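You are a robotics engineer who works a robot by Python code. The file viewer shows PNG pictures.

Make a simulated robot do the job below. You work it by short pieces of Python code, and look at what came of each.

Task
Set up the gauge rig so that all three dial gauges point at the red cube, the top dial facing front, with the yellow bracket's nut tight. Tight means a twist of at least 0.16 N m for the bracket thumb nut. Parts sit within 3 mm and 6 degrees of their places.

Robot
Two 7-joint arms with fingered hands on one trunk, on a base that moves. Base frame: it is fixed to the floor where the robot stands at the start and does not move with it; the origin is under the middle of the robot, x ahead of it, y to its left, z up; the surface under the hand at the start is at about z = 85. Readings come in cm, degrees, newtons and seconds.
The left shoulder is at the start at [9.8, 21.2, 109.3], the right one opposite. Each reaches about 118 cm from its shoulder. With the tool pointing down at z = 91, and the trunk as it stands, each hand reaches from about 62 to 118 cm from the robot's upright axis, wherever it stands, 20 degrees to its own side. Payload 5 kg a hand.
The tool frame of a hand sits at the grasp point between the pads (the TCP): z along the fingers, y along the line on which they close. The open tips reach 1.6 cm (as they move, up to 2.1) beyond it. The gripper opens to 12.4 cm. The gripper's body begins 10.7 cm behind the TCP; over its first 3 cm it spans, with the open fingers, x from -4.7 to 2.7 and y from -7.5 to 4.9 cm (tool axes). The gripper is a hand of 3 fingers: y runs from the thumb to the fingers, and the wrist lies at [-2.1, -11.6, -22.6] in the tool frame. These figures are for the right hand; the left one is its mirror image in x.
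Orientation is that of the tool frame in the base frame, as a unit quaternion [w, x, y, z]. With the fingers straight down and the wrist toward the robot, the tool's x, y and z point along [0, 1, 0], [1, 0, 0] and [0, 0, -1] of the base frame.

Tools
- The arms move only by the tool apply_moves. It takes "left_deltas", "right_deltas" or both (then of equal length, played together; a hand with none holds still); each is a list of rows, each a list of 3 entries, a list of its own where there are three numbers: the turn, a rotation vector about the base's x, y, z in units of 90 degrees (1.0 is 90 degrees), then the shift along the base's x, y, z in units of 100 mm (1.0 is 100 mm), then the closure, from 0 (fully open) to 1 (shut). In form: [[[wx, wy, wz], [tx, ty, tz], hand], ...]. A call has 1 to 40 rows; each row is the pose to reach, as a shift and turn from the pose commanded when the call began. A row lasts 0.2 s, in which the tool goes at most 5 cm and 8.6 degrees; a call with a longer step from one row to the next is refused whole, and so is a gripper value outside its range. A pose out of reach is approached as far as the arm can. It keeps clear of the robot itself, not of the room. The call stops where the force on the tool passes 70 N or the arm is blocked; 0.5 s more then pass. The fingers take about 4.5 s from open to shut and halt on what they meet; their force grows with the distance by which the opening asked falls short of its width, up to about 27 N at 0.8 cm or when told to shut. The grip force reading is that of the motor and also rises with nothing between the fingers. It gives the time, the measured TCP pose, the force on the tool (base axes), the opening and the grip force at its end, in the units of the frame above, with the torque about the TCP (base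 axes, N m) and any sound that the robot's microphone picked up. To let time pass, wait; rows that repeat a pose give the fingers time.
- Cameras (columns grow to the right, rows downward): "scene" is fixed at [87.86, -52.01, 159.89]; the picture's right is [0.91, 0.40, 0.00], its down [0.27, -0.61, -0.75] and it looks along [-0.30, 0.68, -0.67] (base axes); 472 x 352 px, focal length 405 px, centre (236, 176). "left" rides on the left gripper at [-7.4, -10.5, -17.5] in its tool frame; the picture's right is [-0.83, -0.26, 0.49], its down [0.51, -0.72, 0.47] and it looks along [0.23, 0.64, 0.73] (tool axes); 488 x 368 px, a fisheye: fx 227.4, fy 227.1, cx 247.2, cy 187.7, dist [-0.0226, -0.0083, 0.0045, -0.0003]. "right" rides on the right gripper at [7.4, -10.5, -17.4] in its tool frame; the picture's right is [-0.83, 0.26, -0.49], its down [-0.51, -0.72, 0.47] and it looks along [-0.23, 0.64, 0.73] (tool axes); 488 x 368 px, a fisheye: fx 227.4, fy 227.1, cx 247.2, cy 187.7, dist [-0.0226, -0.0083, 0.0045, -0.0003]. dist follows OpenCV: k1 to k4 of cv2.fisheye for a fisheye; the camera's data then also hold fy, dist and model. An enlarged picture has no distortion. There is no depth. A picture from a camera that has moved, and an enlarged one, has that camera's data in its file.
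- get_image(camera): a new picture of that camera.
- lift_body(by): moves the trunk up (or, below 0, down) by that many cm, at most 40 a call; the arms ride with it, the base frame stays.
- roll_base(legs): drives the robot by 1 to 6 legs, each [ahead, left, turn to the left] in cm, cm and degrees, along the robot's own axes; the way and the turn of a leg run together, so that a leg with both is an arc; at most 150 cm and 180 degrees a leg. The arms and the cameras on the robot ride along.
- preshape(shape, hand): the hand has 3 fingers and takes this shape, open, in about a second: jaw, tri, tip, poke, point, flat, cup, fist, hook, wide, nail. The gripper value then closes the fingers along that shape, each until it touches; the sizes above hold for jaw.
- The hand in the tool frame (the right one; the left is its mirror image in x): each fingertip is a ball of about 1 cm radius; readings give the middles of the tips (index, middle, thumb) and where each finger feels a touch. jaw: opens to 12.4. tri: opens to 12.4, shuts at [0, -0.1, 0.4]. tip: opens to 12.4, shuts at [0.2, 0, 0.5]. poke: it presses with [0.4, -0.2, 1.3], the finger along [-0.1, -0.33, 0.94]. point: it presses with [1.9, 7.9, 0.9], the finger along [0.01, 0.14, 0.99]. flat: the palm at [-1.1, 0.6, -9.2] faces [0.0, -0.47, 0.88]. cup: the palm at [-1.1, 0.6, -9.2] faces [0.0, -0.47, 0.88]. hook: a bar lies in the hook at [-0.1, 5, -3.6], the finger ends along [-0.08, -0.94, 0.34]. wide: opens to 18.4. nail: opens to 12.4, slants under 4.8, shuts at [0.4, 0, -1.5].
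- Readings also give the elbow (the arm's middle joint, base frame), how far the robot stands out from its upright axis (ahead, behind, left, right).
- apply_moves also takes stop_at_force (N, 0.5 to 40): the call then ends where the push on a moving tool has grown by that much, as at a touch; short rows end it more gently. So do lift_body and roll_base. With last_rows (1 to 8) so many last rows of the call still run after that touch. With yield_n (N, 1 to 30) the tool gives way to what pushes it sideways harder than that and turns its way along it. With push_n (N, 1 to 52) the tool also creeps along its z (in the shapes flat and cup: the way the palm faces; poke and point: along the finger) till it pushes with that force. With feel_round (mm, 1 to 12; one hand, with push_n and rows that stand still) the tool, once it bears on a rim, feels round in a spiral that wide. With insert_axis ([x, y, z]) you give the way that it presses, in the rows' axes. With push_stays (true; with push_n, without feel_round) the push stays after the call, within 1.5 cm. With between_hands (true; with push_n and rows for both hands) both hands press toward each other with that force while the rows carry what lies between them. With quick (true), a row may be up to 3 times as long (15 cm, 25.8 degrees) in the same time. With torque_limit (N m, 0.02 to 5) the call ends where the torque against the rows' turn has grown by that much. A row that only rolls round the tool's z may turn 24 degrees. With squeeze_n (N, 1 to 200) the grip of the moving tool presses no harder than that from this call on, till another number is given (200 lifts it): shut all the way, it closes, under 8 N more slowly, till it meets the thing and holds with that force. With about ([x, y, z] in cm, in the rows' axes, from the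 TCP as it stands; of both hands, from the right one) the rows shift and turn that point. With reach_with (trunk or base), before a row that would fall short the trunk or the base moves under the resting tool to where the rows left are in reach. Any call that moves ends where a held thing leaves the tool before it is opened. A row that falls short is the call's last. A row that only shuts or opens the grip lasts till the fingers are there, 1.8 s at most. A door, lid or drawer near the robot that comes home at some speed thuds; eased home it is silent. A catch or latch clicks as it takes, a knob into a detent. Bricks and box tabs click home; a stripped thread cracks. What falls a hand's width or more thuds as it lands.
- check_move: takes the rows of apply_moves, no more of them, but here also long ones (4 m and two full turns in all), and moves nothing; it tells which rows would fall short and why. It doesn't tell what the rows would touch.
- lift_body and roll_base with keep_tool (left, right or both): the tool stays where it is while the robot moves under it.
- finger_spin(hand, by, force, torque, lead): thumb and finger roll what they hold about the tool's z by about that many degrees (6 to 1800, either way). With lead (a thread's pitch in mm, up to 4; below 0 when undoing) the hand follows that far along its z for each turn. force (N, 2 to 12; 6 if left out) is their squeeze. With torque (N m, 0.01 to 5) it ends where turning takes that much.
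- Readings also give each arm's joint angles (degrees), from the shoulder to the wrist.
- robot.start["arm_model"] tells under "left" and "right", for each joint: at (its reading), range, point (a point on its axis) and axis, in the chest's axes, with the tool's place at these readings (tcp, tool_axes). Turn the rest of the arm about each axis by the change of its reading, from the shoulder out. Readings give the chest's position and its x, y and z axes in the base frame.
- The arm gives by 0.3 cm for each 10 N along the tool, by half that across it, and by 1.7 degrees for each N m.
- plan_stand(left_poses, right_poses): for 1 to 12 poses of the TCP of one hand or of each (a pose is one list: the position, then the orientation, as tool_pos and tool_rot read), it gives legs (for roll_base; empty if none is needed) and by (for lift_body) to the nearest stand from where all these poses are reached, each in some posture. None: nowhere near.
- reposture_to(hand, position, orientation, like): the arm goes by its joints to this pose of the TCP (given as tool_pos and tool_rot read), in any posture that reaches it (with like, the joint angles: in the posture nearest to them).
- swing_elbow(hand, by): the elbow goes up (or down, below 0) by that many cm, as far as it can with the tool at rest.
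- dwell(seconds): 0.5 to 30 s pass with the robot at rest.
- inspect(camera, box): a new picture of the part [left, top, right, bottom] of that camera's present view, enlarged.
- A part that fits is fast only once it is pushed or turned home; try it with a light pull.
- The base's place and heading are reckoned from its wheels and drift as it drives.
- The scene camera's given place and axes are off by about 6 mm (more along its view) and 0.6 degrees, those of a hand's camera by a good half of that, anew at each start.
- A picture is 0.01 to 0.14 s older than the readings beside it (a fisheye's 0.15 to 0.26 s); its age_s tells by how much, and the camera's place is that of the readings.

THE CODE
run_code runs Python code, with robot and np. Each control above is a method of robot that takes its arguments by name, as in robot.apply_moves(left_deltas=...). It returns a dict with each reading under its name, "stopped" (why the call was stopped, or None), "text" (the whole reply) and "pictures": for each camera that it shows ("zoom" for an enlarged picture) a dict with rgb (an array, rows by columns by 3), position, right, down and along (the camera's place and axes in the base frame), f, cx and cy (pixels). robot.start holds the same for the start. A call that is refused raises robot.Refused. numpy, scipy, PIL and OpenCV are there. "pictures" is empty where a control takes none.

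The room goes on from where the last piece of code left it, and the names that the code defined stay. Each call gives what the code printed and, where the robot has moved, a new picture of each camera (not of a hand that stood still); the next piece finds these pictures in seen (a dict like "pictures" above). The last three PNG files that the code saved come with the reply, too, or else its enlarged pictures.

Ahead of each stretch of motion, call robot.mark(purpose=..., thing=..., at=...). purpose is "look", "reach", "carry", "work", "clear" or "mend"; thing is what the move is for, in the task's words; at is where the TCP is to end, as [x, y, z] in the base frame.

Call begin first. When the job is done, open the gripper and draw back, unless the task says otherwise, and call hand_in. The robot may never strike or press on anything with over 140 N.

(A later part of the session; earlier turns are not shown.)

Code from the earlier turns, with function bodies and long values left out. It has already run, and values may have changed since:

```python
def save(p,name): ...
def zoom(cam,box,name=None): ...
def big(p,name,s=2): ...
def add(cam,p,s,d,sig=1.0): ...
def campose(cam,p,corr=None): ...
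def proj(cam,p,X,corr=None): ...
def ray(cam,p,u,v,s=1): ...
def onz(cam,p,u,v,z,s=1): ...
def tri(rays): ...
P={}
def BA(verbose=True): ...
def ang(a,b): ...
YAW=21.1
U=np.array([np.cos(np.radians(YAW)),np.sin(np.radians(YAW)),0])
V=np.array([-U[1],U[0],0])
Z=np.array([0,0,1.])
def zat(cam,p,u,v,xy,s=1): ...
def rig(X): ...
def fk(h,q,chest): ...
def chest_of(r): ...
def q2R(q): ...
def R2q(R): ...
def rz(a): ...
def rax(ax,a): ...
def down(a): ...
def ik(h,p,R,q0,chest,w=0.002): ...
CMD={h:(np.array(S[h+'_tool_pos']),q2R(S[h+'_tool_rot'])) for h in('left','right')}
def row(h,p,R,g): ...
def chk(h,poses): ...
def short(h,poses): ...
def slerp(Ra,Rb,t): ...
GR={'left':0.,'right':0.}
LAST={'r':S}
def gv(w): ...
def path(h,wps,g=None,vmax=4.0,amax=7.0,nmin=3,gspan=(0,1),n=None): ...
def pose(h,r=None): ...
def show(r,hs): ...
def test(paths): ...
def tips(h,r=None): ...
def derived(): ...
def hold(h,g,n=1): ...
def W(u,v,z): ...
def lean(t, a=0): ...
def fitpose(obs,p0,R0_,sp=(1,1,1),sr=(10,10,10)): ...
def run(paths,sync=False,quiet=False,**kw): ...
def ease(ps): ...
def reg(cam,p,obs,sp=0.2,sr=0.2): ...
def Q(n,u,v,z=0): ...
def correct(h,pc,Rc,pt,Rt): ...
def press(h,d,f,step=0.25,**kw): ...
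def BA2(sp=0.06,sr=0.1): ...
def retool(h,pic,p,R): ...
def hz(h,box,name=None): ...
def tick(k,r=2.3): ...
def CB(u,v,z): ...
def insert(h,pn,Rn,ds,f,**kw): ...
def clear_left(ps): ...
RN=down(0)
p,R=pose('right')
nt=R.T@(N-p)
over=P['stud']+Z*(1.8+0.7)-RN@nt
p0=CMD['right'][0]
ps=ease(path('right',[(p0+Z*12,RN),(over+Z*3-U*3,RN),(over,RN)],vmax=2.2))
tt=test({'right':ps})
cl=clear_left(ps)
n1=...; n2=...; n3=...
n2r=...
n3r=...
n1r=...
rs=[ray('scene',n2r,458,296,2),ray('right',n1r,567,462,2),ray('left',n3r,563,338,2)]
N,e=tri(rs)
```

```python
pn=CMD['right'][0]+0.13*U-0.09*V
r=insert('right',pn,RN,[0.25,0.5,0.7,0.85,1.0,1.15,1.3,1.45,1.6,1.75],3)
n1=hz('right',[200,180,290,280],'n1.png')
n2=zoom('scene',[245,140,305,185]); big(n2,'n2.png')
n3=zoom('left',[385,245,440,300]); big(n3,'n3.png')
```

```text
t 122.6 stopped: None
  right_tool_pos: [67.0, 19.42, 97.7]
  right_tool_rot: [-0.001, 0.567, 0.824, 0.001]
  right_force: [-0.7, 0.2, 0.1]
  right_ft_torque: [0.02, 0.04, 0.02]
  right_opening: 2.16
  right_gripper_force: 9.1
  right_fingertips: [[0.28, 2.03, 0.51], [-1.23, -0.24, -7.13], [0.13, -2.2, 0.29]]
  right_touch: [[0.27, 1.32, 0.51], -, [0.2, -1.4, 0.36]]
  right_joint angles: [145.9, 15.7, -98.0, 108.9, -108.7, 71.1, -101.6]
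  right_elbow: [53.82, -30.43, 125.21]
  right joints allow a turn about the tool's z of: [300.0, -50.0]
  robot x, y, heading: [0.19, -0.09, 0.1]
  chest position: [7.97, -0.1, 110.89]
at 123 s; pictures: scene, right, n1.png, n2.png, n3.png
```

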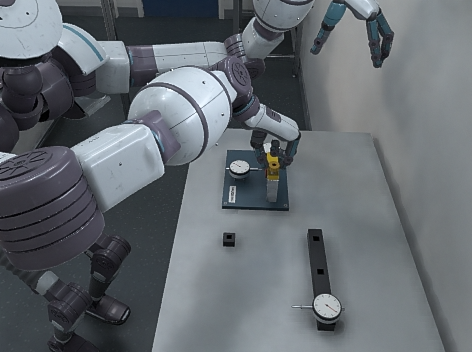

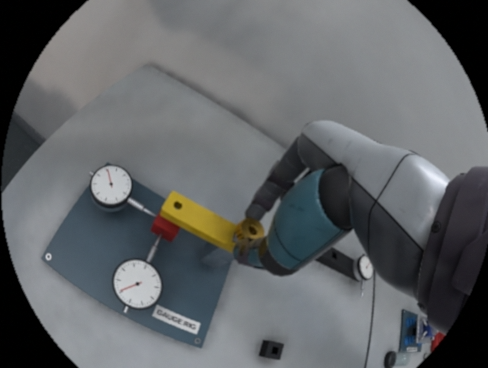

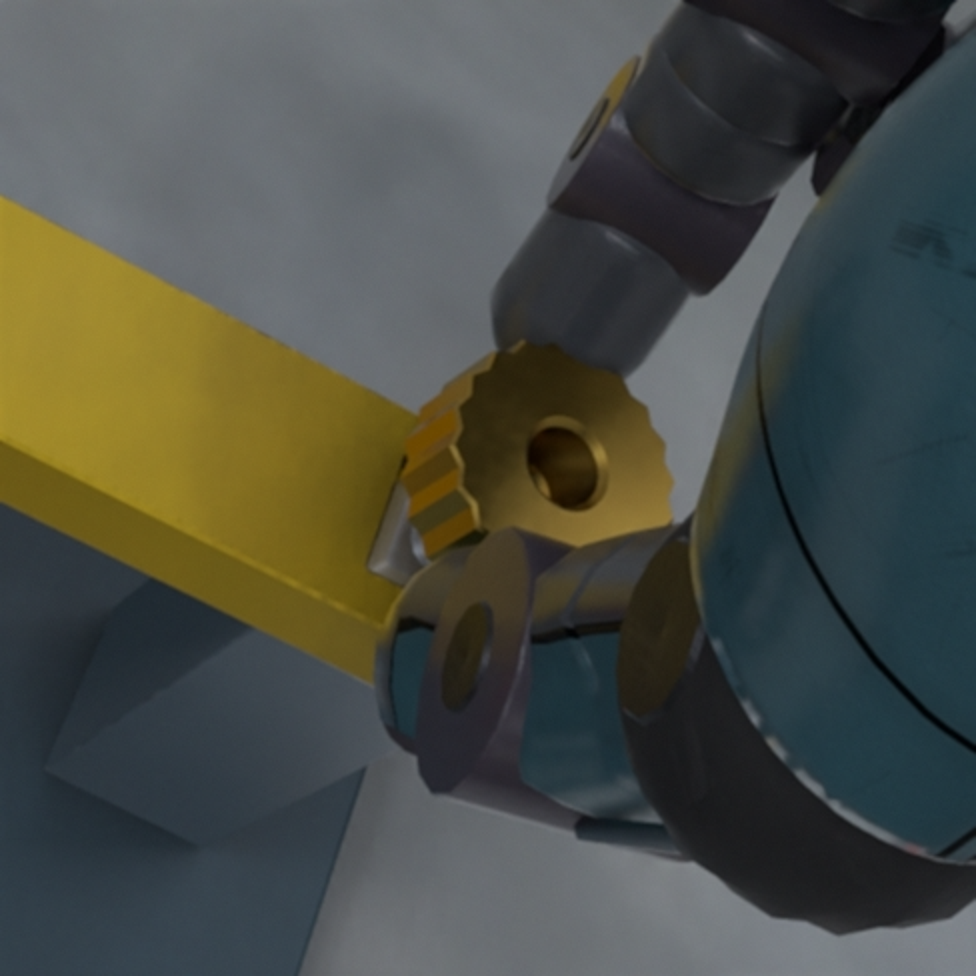

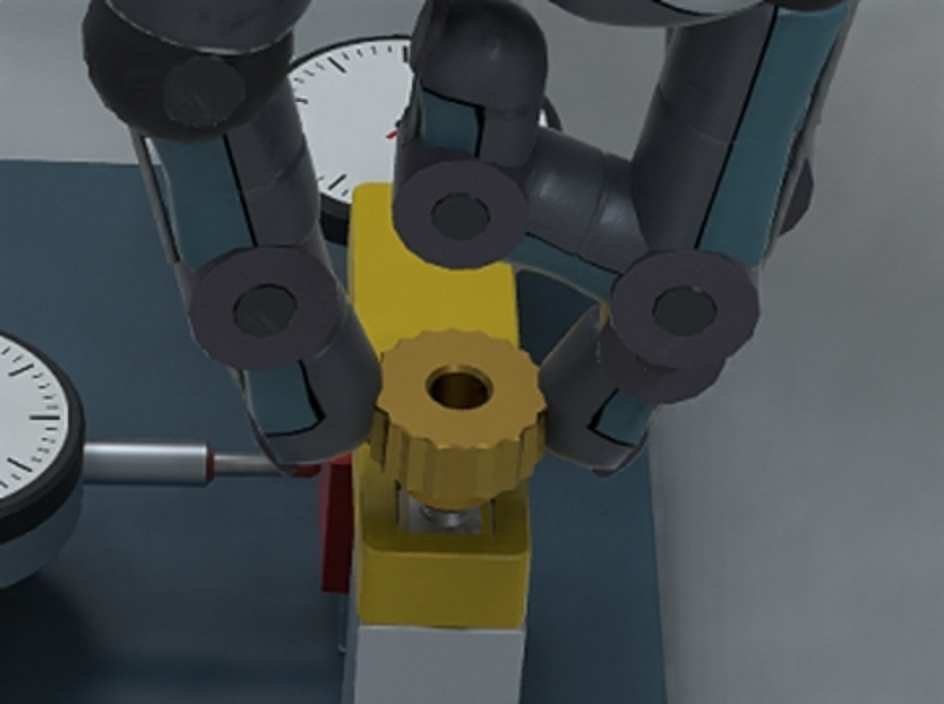

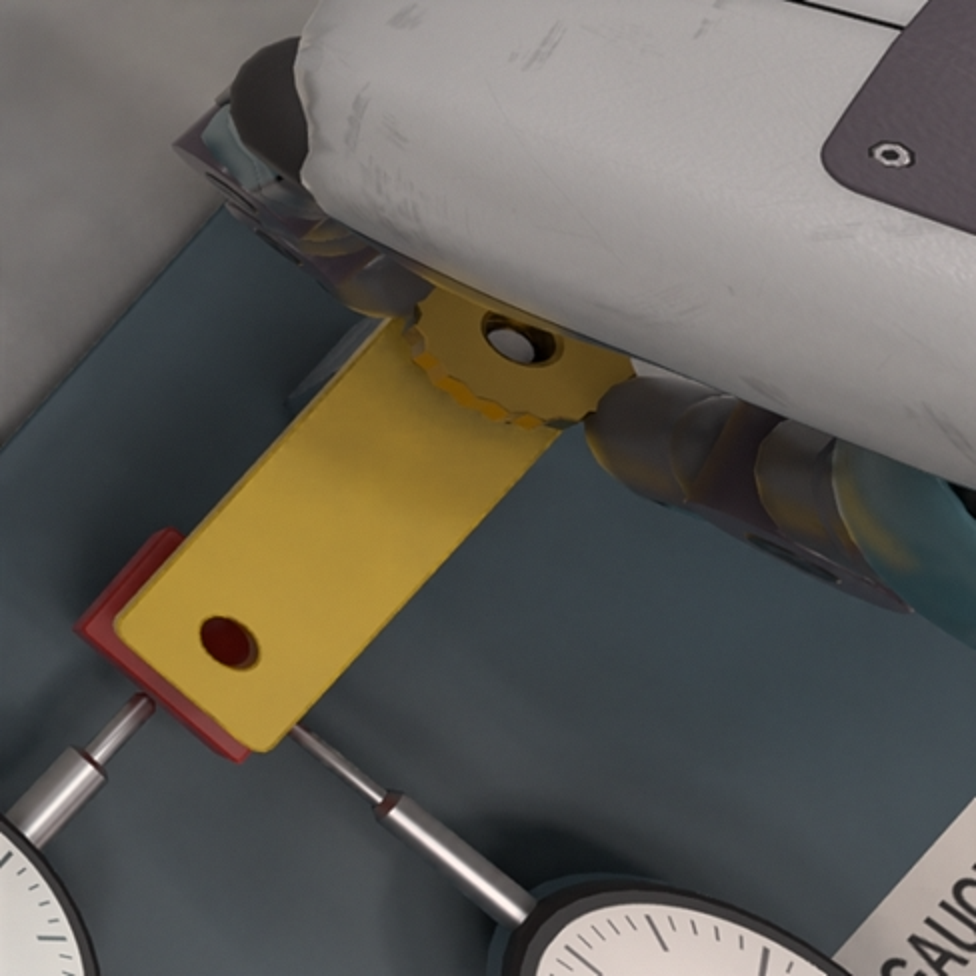

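```python
r=insert('right',CMD['right'][0],RN,[0.1,0.2,0.3,0.4,0.5,0.6,0.7],2.5)
n1=hz('right',[200,180,290,280],'n1.png')
n2=zoom('scene',[245,140,305,185]); big(n2,'n2.png')
```

```text
t 124.1 stopped: stopped in row 5 (right hand): the force on the tool changed by as much as was asked; the commanded pose now lies on the row's line, as far along as the tool got
  right_tool_pos: [67.01, 19.37, 97.45]
  right_tool_rot: [-0.001, 0.567, 0.824, 0.001]
  right_force: [0.5, 0.3, 0.8]
  right_ft_torque: [0.02, -0.02, 0.02]
  right_opening: 2.15
  right_gripper_force: 9.2
  right_fingertips: [[0.28, 2.03, 0.51], [-1.23, -0.24, -7.13], [0.13, -2.16, 0.43]]
  right_touch: [[0.22, 1.34, 0.5], -, [0.19, -1.35, 0.35]]
  right_joint angles: [145.7, 15.7, -98.0, 109.0, -109.0, 71.1, -101.4]
  right_elbow: [54.07, -30.52, 125.08]
  right joints allow a turn about the tool's z of: [300.0, -50.0]
  robot x, y, heading: [0.19, -0.09, 0.1]
  chest position: [7.96, -0.1, 110.89]
  stopped in row 5 (right hand): the force on the tool changed by as much as was asked; the commanded pose now lies on the row's line, as far along as the tool got
at 124 s; pictures: scene, n1.png, n2.png
```

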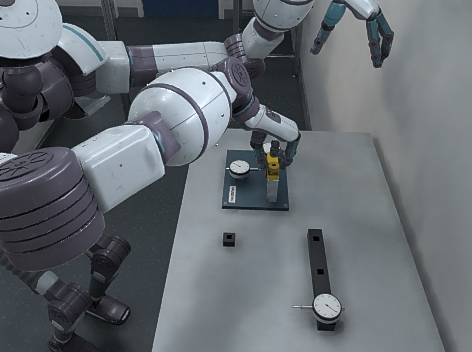

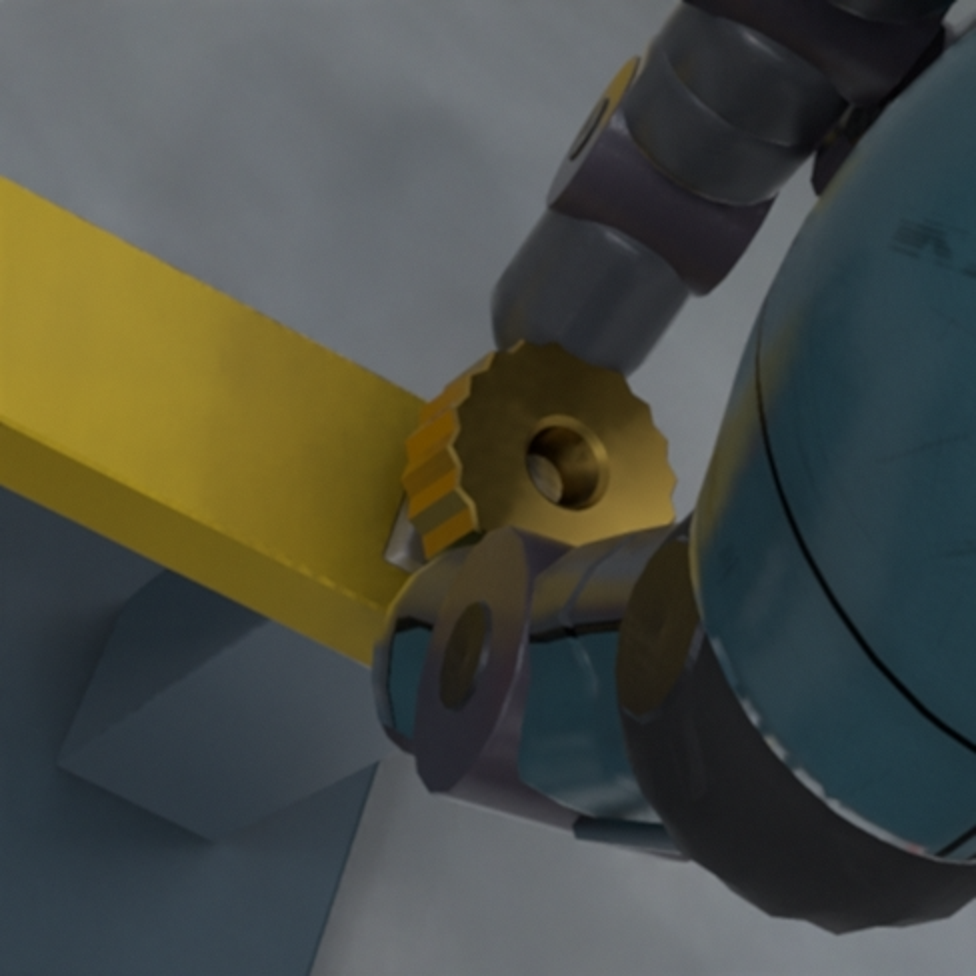

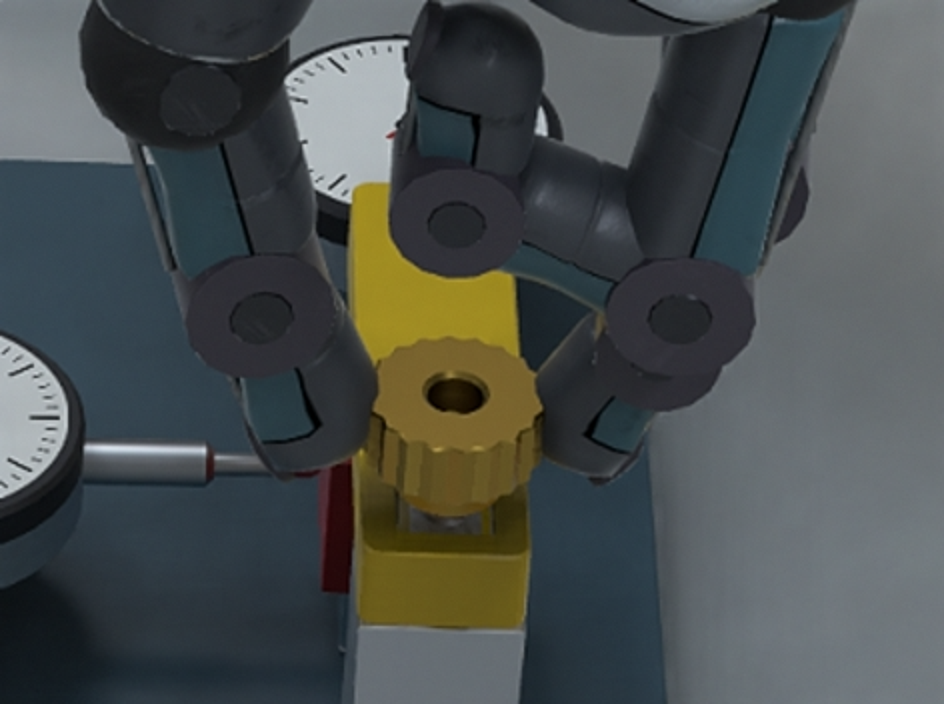

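```python
robot.mark(purpose='work',thing='bracket thumb nut',at=list(CMD['right'][0]-Z*0.5))
r=robot.finger_spin(hand='right',by=540,force=6,torque=0.22,lead=1.25); LAST['r']=r; show(r,['right'])
n1=hz('right',[200,180,290,280],'n1.png')
n2=zoom('scene',[245,140,305,185]); big(n2,'n2.png')
```

```text
t 150.4 stopped: None
  right_tool_pos: [67.0, 19.34, 97.25]
  right_tool_rot: [-0.001, 0.567, 0.824, 0.001]
  right_force: [0.5, 0.6, -0.1]
  right_ft_torque: [-0.01, 0.01, -0.03]
  right_opening: 2.48
  right_gripper_force: 0.0
  right_fingertips: [[1.03, 2.27, 0.54], [-1.39, -0.26, -6.16], [-0.74, -2.39, 0.44]]
  right_joint angles: [145.6, 15.7, -98.1, 109.0, -109.1, 71.1, -101.3]
  right_elbow: [54.03, -30.82, 125.42]
  robot x, y, heading: [0.19, -0.09, 0.1]
  chest position: [7.97, -0.1, 110.89]
  fingers rolled: 540.0
  strokes: 13
at 150 s; pictures: scene, right, n1.png, n2.png
```

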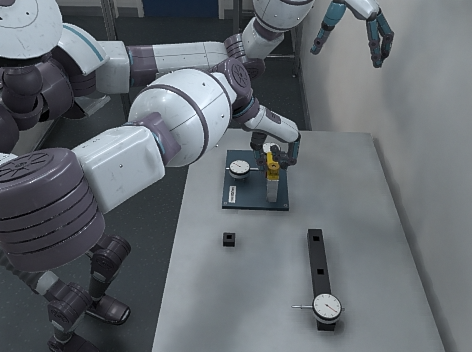

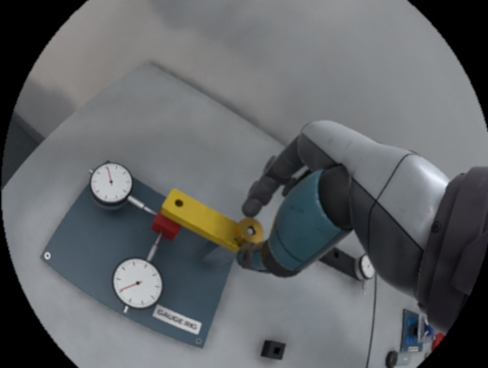

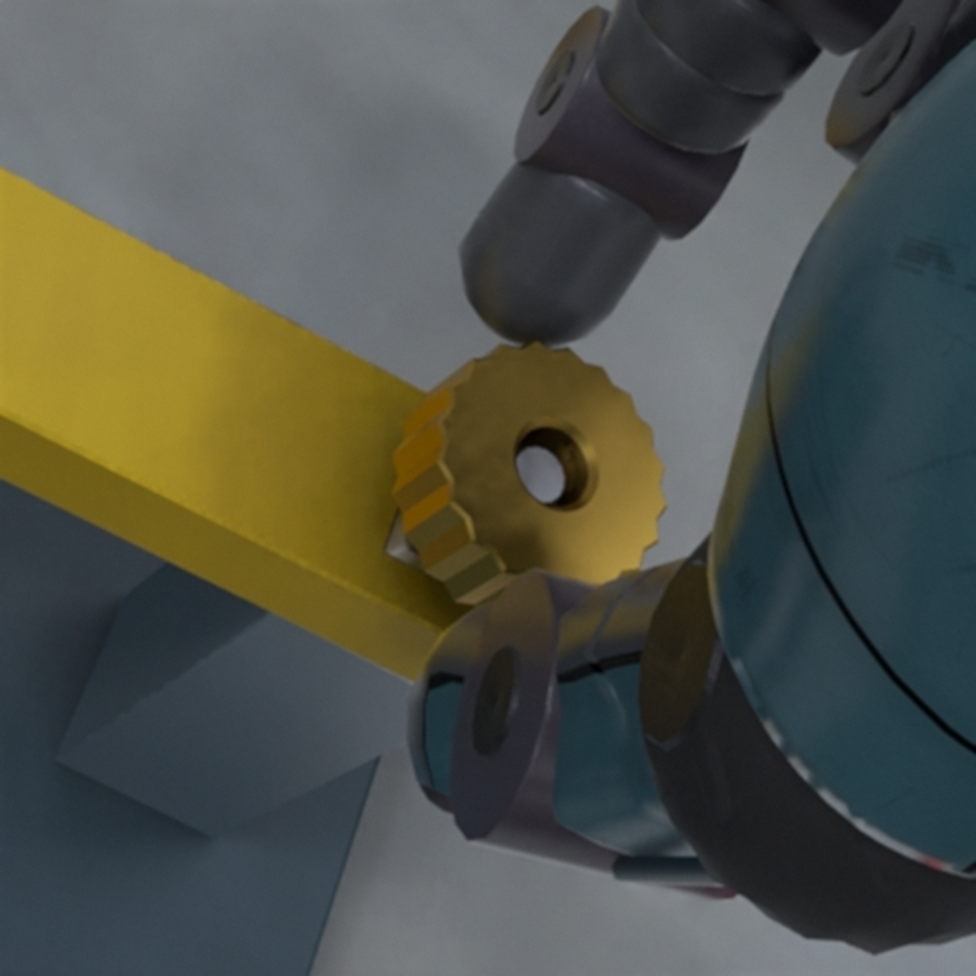

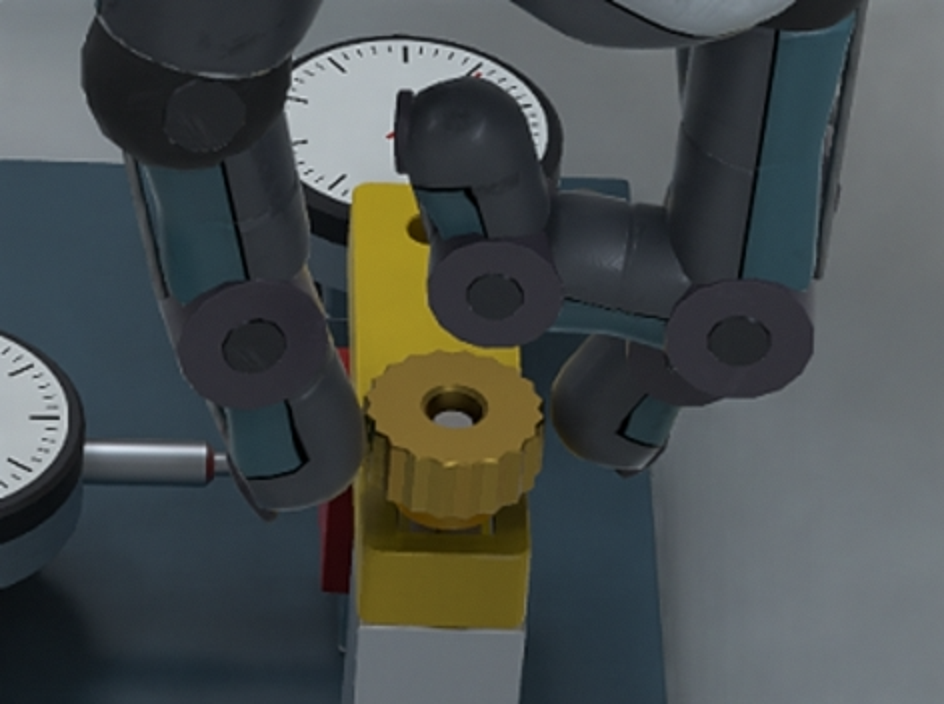

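```python
r=robot.finger_spin(hand='right',by=1200,force=6,torque=0.22,lead=1.4); LAST['r']=r; show(r,['right'])
n1=hz('right',[200,180,290,280],'n1.png')
n2=zoom('scene',[245,140,305,185]); big(n2,'n2.png')
```

```text
t 198.0 stopped: the grip shut on nothing
  right_tool_pos: [65.03, 21.66, 98.24]
  right_tool_rot: [-0.001, 0.909, -0.418, 0.003]
  right_force: [0.5, 0.1, 0.2]
  right_mean force: [-0.02, 0.12, -0.19]
  right_ft_torque: [0.02, 0.03, -0.01]
  right_opening: 0.0
  right_gripper_force: 8.8
  right_fingertips: [[0.41, 0.63, 0.52], [-1.21, -0.3, -7.04], [-0.01, -0.74, 0.3]]
  right_joint angles: [144.1, -9.9, -102.8, 63.4, -47.7, 116.3, 33.0]
  right_elbow: [53.8, -9.59, 123.48]
  robot x, y, heading: [0.19, -0.09, 0.1]
  chest position: [7.97, -0.1, 110.89]
  fingers rolled: 730.0
  strokes: 14
  stopped: the grip shut on nothing
at 198 s; pictures: scene, right, n1.png, n2.png
```

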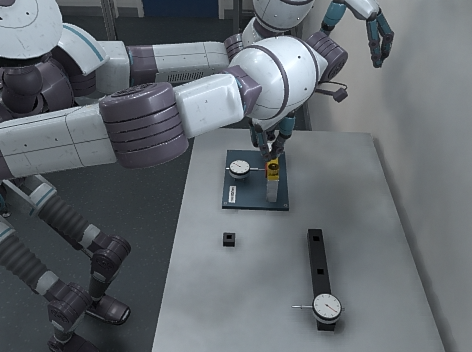

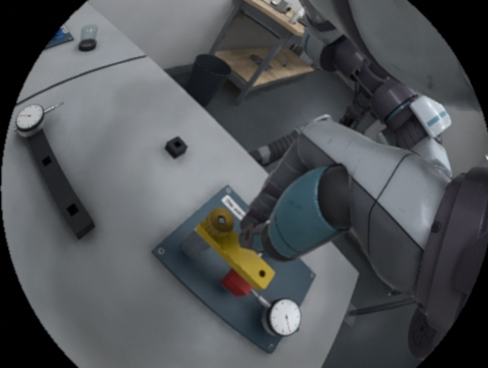

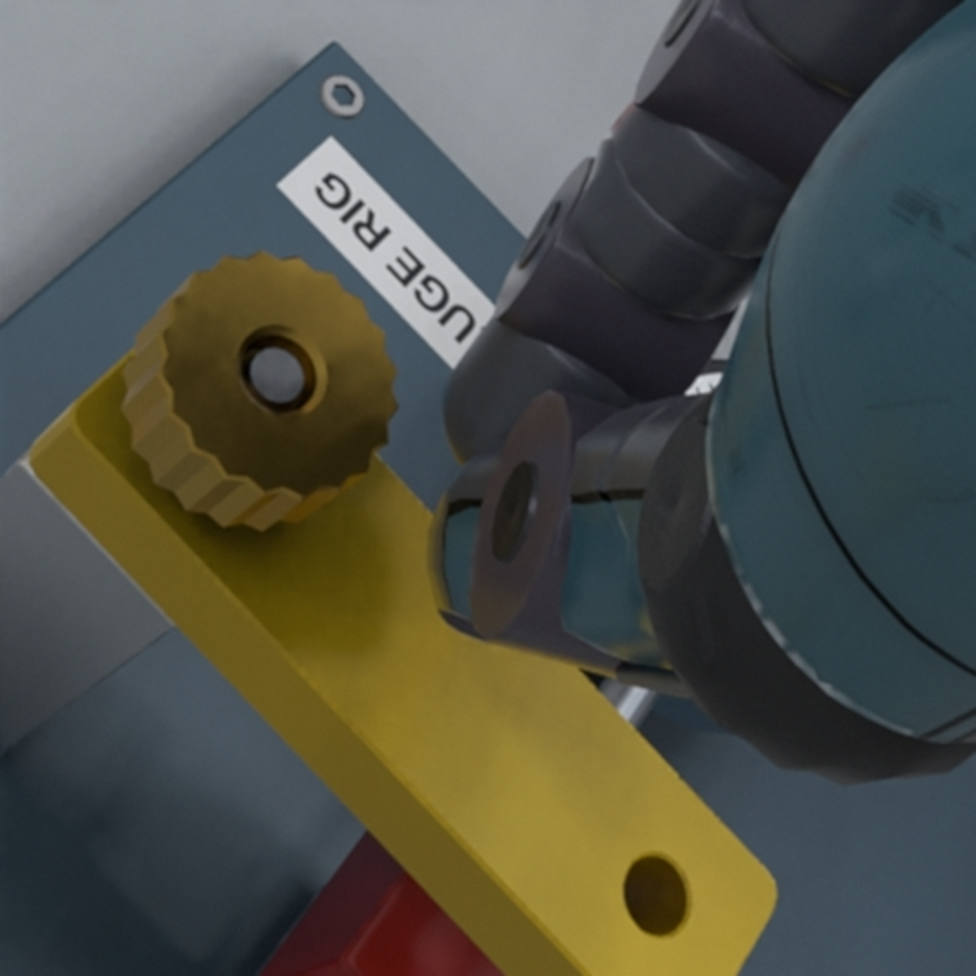

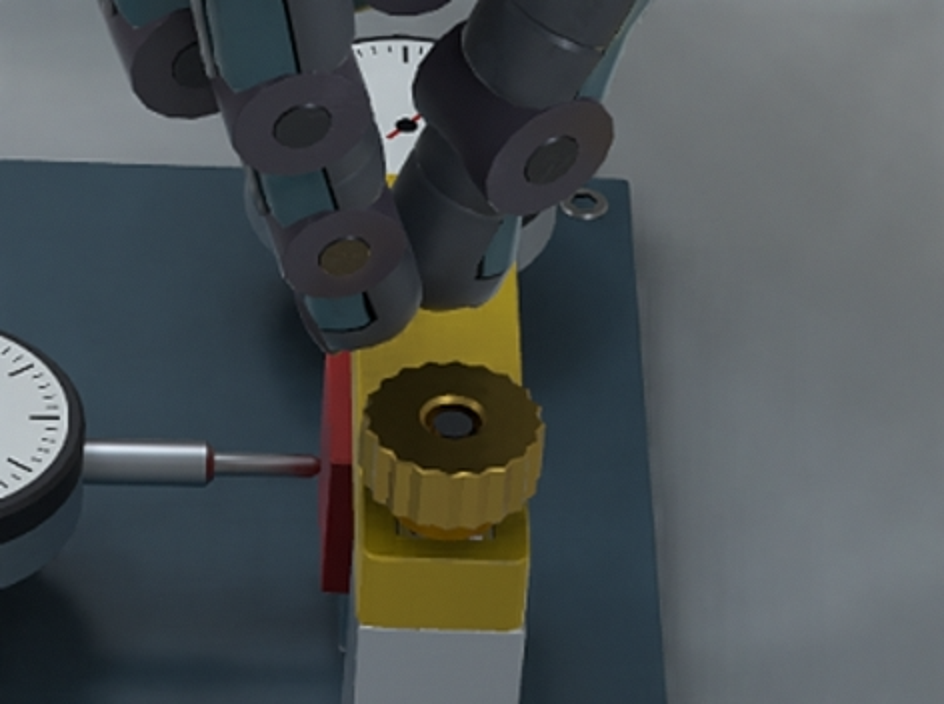

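```python
print(r['text'])
CMD['right']=pose('right'); GR['right']=1.0
p,R=CMD['right']; aN=np.degrees(np.arctan2(R[1,1],R[0,1]))-YAW; print(rig(p),aN,clear_left([(p,R,1)]))
o1=zoom('scene',[215,130,305,215]); big(o1,'o1.png')
o2=zoom('scene',[260,0,410,112]); big(o2,'o2.png')
o3=hz('right',[150,185,320,355],'o3.png')
```

```text
clock: 198.0
left_tool_pos: [76.23, 38.14, 119.07]
left_tool_rot: [0.0, 0.707, 0.707, 0.0]
left_force: [0.6, -0.5, 0.3]
left_mean force: [0.19, -0.03, -0.03]
left_ft_torque: [0.01, -0.01, 0.02]
left_opening: 12.36
left_gripper_force: 0.2
left_shape: jaw
left_fingertips: [[-0.88, 7.12, 0.43], [1.66, 7.12, 0.51], [-0.01, -7.17, 0.2]]
left_joint angles: [112.2, 45.4, -23.8, 97.0, 57.0, -115.2, 24.1]
left_elbow: [44.47, 54.12, 104.79]
right_tool_pos: [65.03, 21.66, 98.24]
right_tool_rot: [-0.001, 0.909, -0.418, 0.003]
right_force: [0.5, 0.1, 0.2]
right_mean force: [-0.02, 0.12, -0.19]
right_ft_torque: [0.02, 0.03, -0.01]
right_opening: 0.0
right_gripper_force: 8.8
right_shape: tip
right_fingertips: [[0.41, 0.63, 0.52], [-1.21, -0.3, -7.04], [-0.01, -0.74, 0.3]]
right_joint angles: [144.1, -9.9, -102.8, 63.4, -47.7, 116.3, 33.0]
right_elbow: [53.8, -9.59, 123.48]
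trunk travel left (down, up): [-28.6, 27.8]
robot x, y, heading: [0.19, -0.09, 0.1]
stands out: [85.8, 29.6, 63.6, 28.8]
chest position: [7.97, -0.1, 110.89]
chest axes: [[0.8125, 0.0, -0.5829], [0.0, 1.0, 0.0], [0.5829, 0.0, 0.8125]]
fingers rolled: 730.0
strokes: 14
stopped: the grip shut on nothing
[-0.92  2.88 98.24] -160.48972186325878 [np.float64(15.7), np.float64(8.3), np.float64(16.1)]
at 198 s; pictures: o1.png, o2.png, o3.png
```

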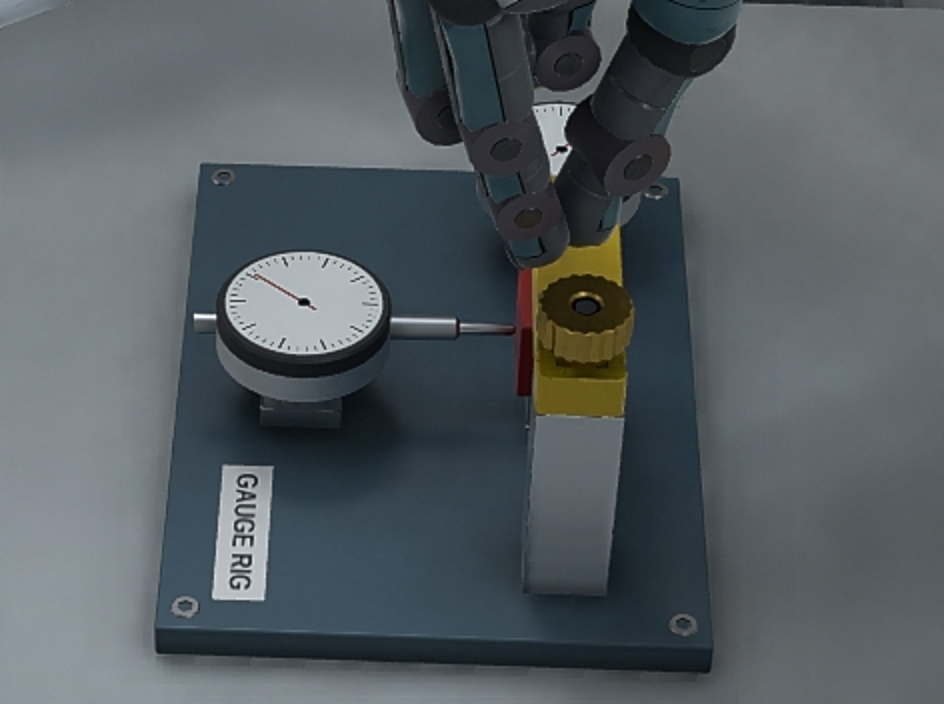

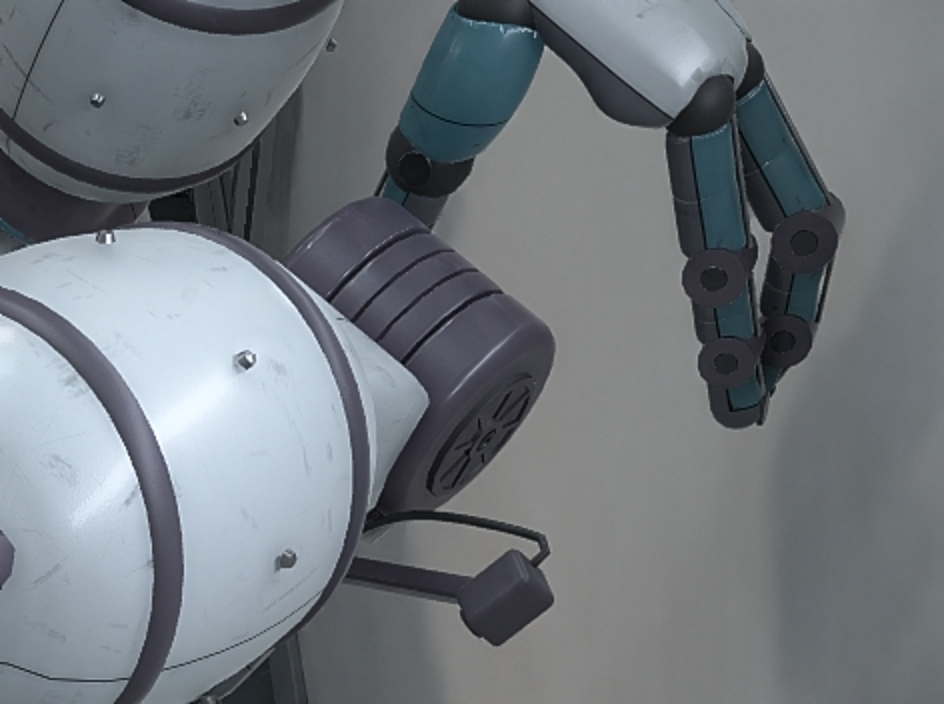

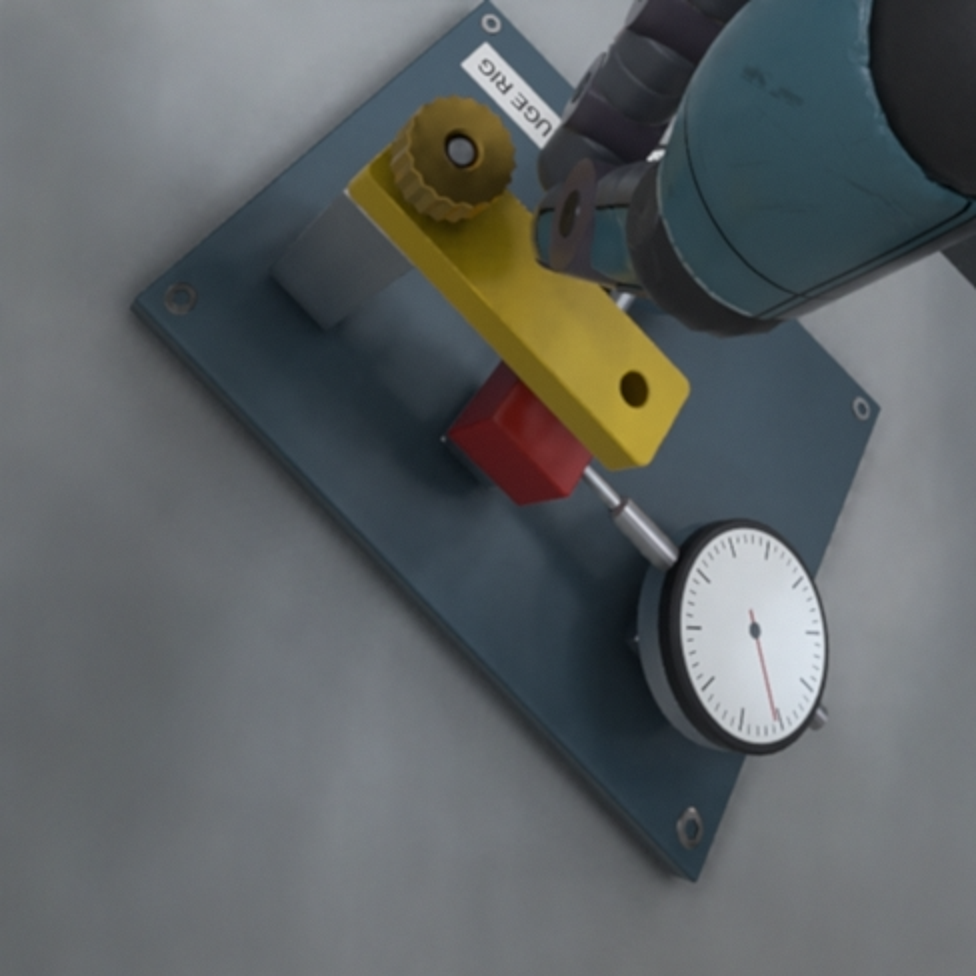

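```python
Nt=P['stud'].copy(); Nt[2]=zat('scene',n2r,452,416,P['stud'],2)[0]; print(Nt)
RT=down(15)
gpN=np.array([67.0,19.36,Nt[2]+0.02])+RT@np.array([0,0.05,0])
robot.mark(purpose='mend',thing='bracket thumb nut',at=list(gpN))
ps=ease(path('right',[(W(-1,-1,100),down(-130)),(W(0,-2,100),down(-40)),(gpN+Z*2.6,RT)],g=gv(4.4),amax=8,gspan=(0.1,1)))
print([rig(x[0]).round(1).tolist() for x in ps]); tt=test({'right':ps}); cl=clear_left(ps); print(len(ps),tt,cl)
if 'every' in tt and min(cl)>7.5:
    r=run({'right':ps})
    n1=hz('right',[200,180,290,280],'n1.png')
    n2=zoom('scene',[245,140,305,185]); big(n2,'n2.png')
    print(proj('right',n1,Nt)*2,CMD['right'][0]-pose('right')[0])
```

```text
[66.93 19.31 97.02]
[[-0.9, 2.5, 98.4], [-0.9, 1.9, 98.7], [-0.9, 1.0, 99.1], [-0.9, 0.1, 99.5], [-0.8, -0.5, 99.7], [-0.8, -0.8, 99.8], [-0.7, -1.0, 99.9], [-0.7, -1.2, 99.9], [-0.6, -1.3, 100.0], [-0.5, -1.5, 100.0], [-0.5, -1.5, 100.0], [-0.4, -1.6, 100.0], [-0.3, -1.6, 100.0], [-0.3, -1.6, 100.0], [-0.2, -1.5, 100.0], [-0.2, -1.5, 99.9], [-0.1, -1.4, 99.9], [-0.0, -1.2, 99.9], [0.0, -1.0, 99.8], [0.1, -0.8, 99.8], [0.1, -0.5, 99.7], [0.1, -0.3, 99.7], [0.1, -0.1, 99.7], [0.1, 0.0, 99.6], [0.1, 0.0, 99.6], [0.1, 0.0, 99.6]]
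26 every row is in reach [np.float64(7.8), np.float64(7.8), np.float64(16.2)]
t 203.7 stopped: None
  right_tool_pos: [67.09, 19.42, 99.61]
  right_tool_rot: [0.0, 0.453, 0.891, -0.002]
  right_force: [1.1, -1.1, -0.3]
  right_ft_torque: [-0.04, 0.03, 0.01]
  right_opening: 3.81
  right_gripper_force: 0.0
  right_fingertips: [[-0.05, 3.17, 0.63], [-1.24, -0.37, -5.58], [0.01, -3.21, 0.46]]
  right_joint angles: [145.0, 18.5, -95.3, 107.7, -103.7, 64.3, -120.0]
  right_elbow: [53.41, -32.85, 124.64]
  right joints allow a turn about the tool's z of: [320.0, -30.0]
  robot x, y, heading: [0.19, -0.09, 0.1]
  chest position: [8.11, 0.01, 110.74]
[445.95 558.03] [-0.05 -0.03  0.03]
at 204 s; pictures: scene, right, n1.png, n2.png
```

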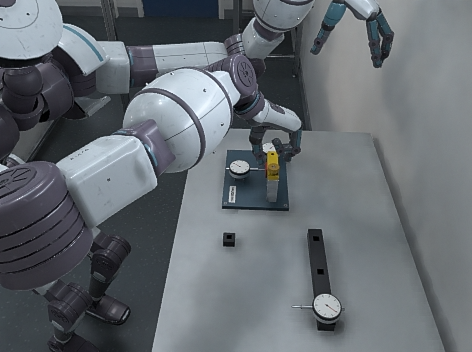

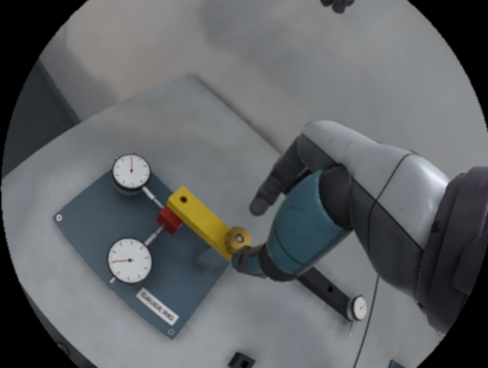

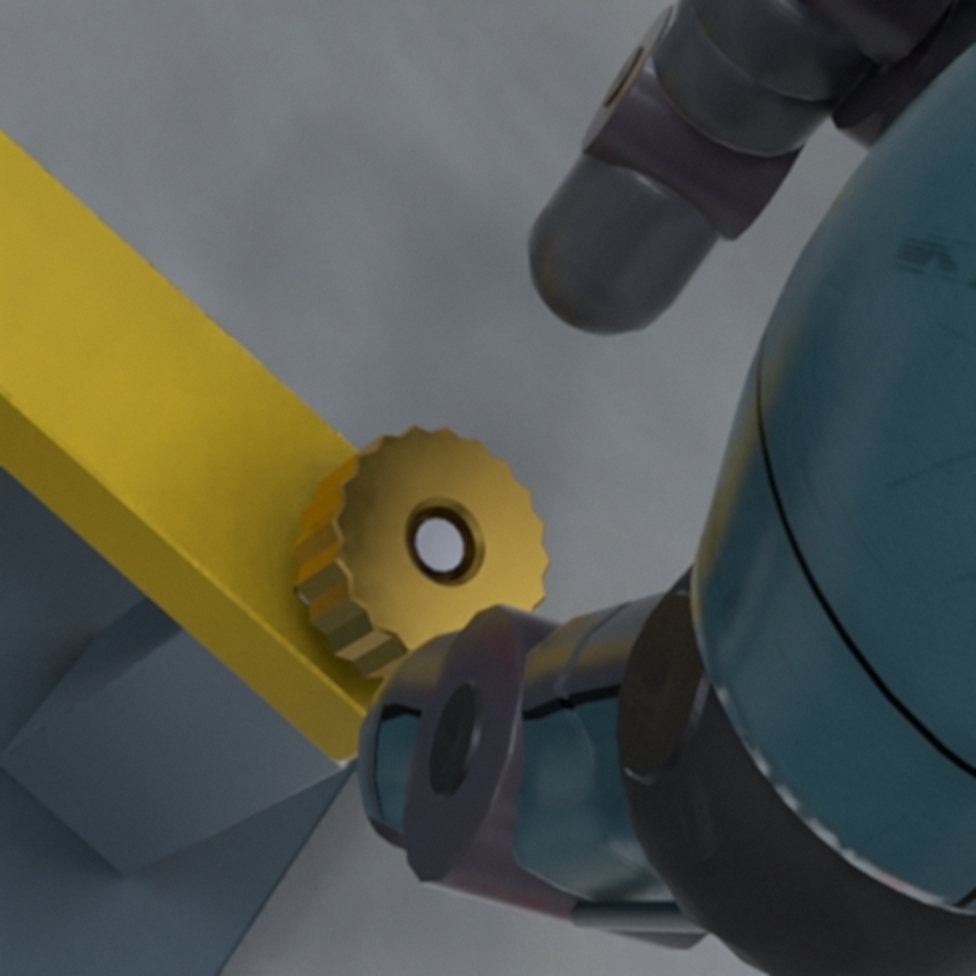

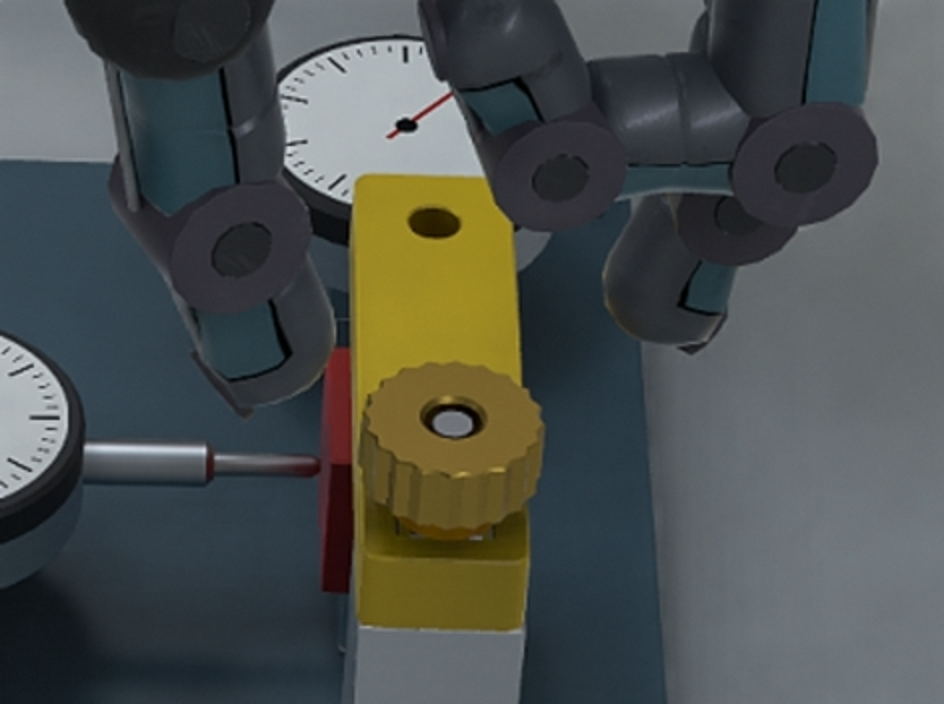

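```python
N,e=tri([ray('right',n1,445,541,2),ray('scene',n2,452,416,2)]); p,R=pose('right'); print(N,e,R.T@(N-p))
N=onz('right',n1,445,541,97.0,2); nt=R.T@(N-p); print(nt)
pn=CMD['right'][0]+RT@np.array([nt[0]-0.1,nt[1]+0.05,0]); pn[2]=96.97
ps=path('right',[(pn,RT)],g=gv(4.0),vmax=1.2)+[(pn,RT,1.0)]*2
r=run({'right':ps},squeeze_n=24)
n1=hz('right',[200,180,290,280],'n1.png')
n2=zoom('scene',[245,140,305,185]); big(n2,'n2.png')
```

```text
[66.95 19.42 97.01] [0.09, 0.09] [ 0.09 -0.1   2.6 ]
[0.08 0.   2.61]
t 206.8 stopped: None
  right_tool_pos: [67.01, 19.36, 96.93]
  right_tool_rot: [-0.001, 0.456, 0.89, -0.002]
  right_force: [1.1, -2.0, -0.6]
  right_mean force: [0.99, -1.7, 0.02]
  right_ft_torque: [0.0, -0.05, -0.13]
  right_opening: 1.94
  right_gripper_force: 24.2
  right_fingertips: [[0.38, 1.77, 0.49], [-1.23, -0.36, -6.68], [0.1, -2.2, 0.41]]
  right_touch: [[0.41, 1.25, 0.49], -, [0.1, -1.53, 0.46]]
  right_joint angles: [143.2, 18.5, -96.6, 108.4, -106.6, 63.6, -118.3]
  right_elbow: [54.13, -32.77, 122.98]
  right joints allow a turn about the tool's z of: [320.0, -30.0]
  robot x, y, heading: [0.19, -0.09, 0.1]
  chest position: [8.12, -0.01, 110.74]
at 207 s; pictures: scene, right, n1.png, n2.png
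```

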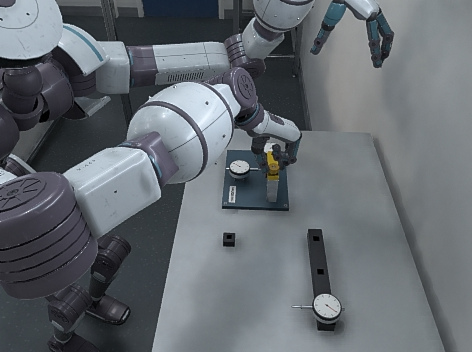

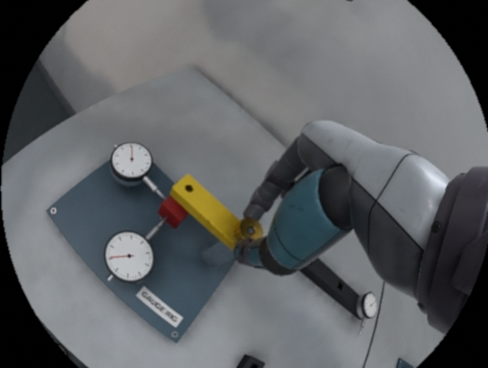

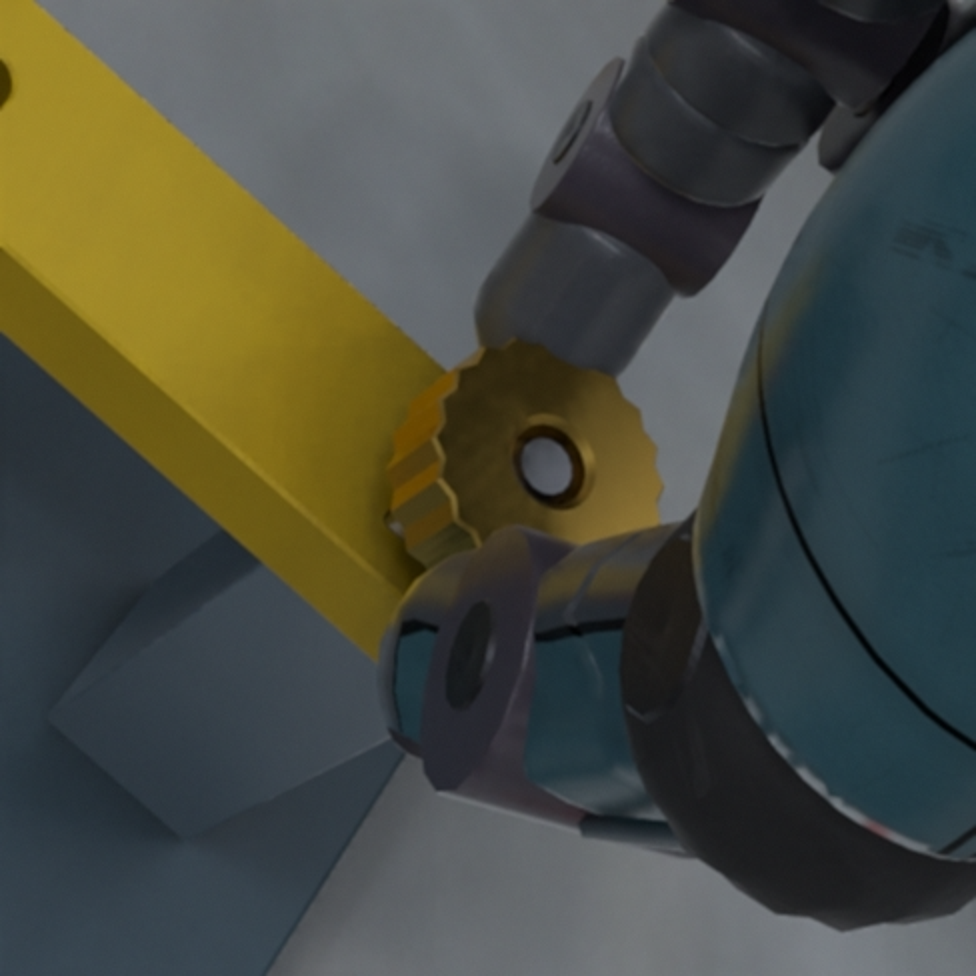

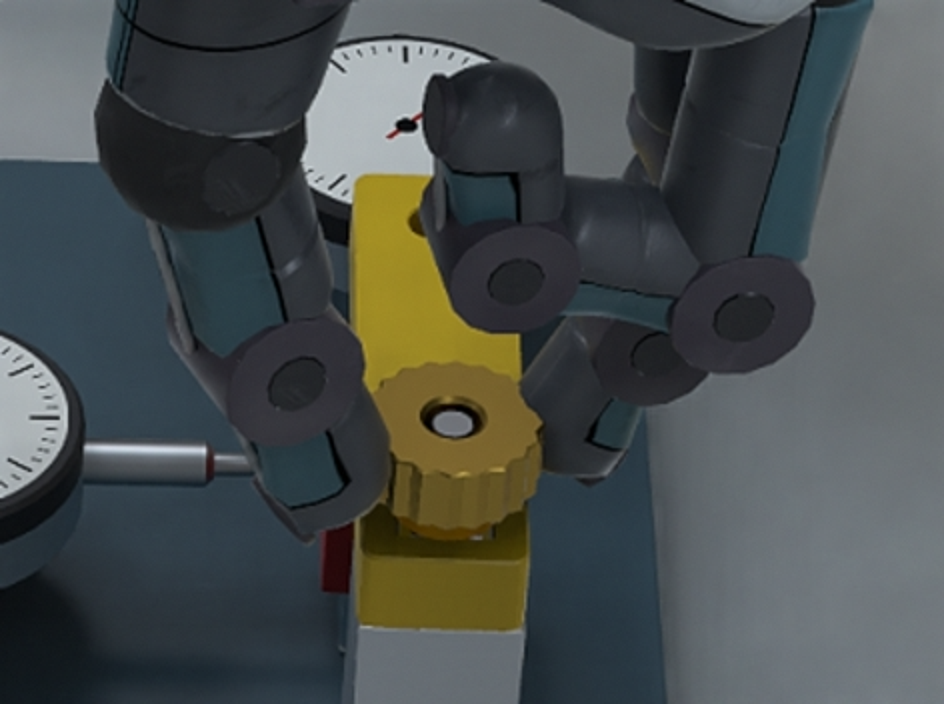

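```python
robot.mark(purpose='work',thing='bracket thumb nut',at=list(CMD['right'][0]))
p0,R0c=CMD['right']; ax=p0+R0c@np.array([0.2,-0.05,0]); n2b=n2
ps=[(ax+rz(-a)@(p0-ax),rz(-a)@R0c,1.0) for a in np.arange(1,29)*1.5]
r=run({'right':ps},torque_limit=0.36,sync=True)
p,R=pose('right'); print('a',np.degrees(np.arctan2(R[1,1],R[0,1]))-YAW)
n1=hz('right',[200,180,290,280],'n1.png')
n2=zoom('scene',[245,140,305,185]); big(n2,'n2.png')
```

```text
t 211.9 stopped: stopped in row 17 (right hand): the torque grew by the amount asked; the commanded pose is now the measured one
  right_tool_pos: [67.01, 19.32, 96.85]
  right_tool_rot: [-0.001, 0.619, 0.785, 0.001]
  right_force: [1.0, -1.5, -0.1]
  right_ft_torque: [-0.01, 0.0, 0.37]
  right_opening: 1.94
  right_gripper_force: 23.7
  right_fingertips: [[0.17, 1.82, 0.5], [-1.26, -0.28, -7.12], [0.1, -2.2, 0.41]]
  right_touch: [[0.16, 1.31, 0.46], -, [0.19, -1.5, 0.36]]
  right_joint angles: [145.6, 14.0, -98.4, 108.6, -109.9, 75.6, -93.8]
  right_elbow: [53.9, -29.21, 125.42]
  right joints allow a turn about the tool's z of: [300.0, -60.0]
  robot x, y, heading: [0.19, -0.09, 0.1]
  chest position: [8.05, -0.04, 110.83]
  stopped in row 17 (right hand): the torque grew by the amount asked; the commanded pose is now the measured one
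a -7.614060494370207
at 212 s; pictures: scene, right, n1.png, n2.png
```

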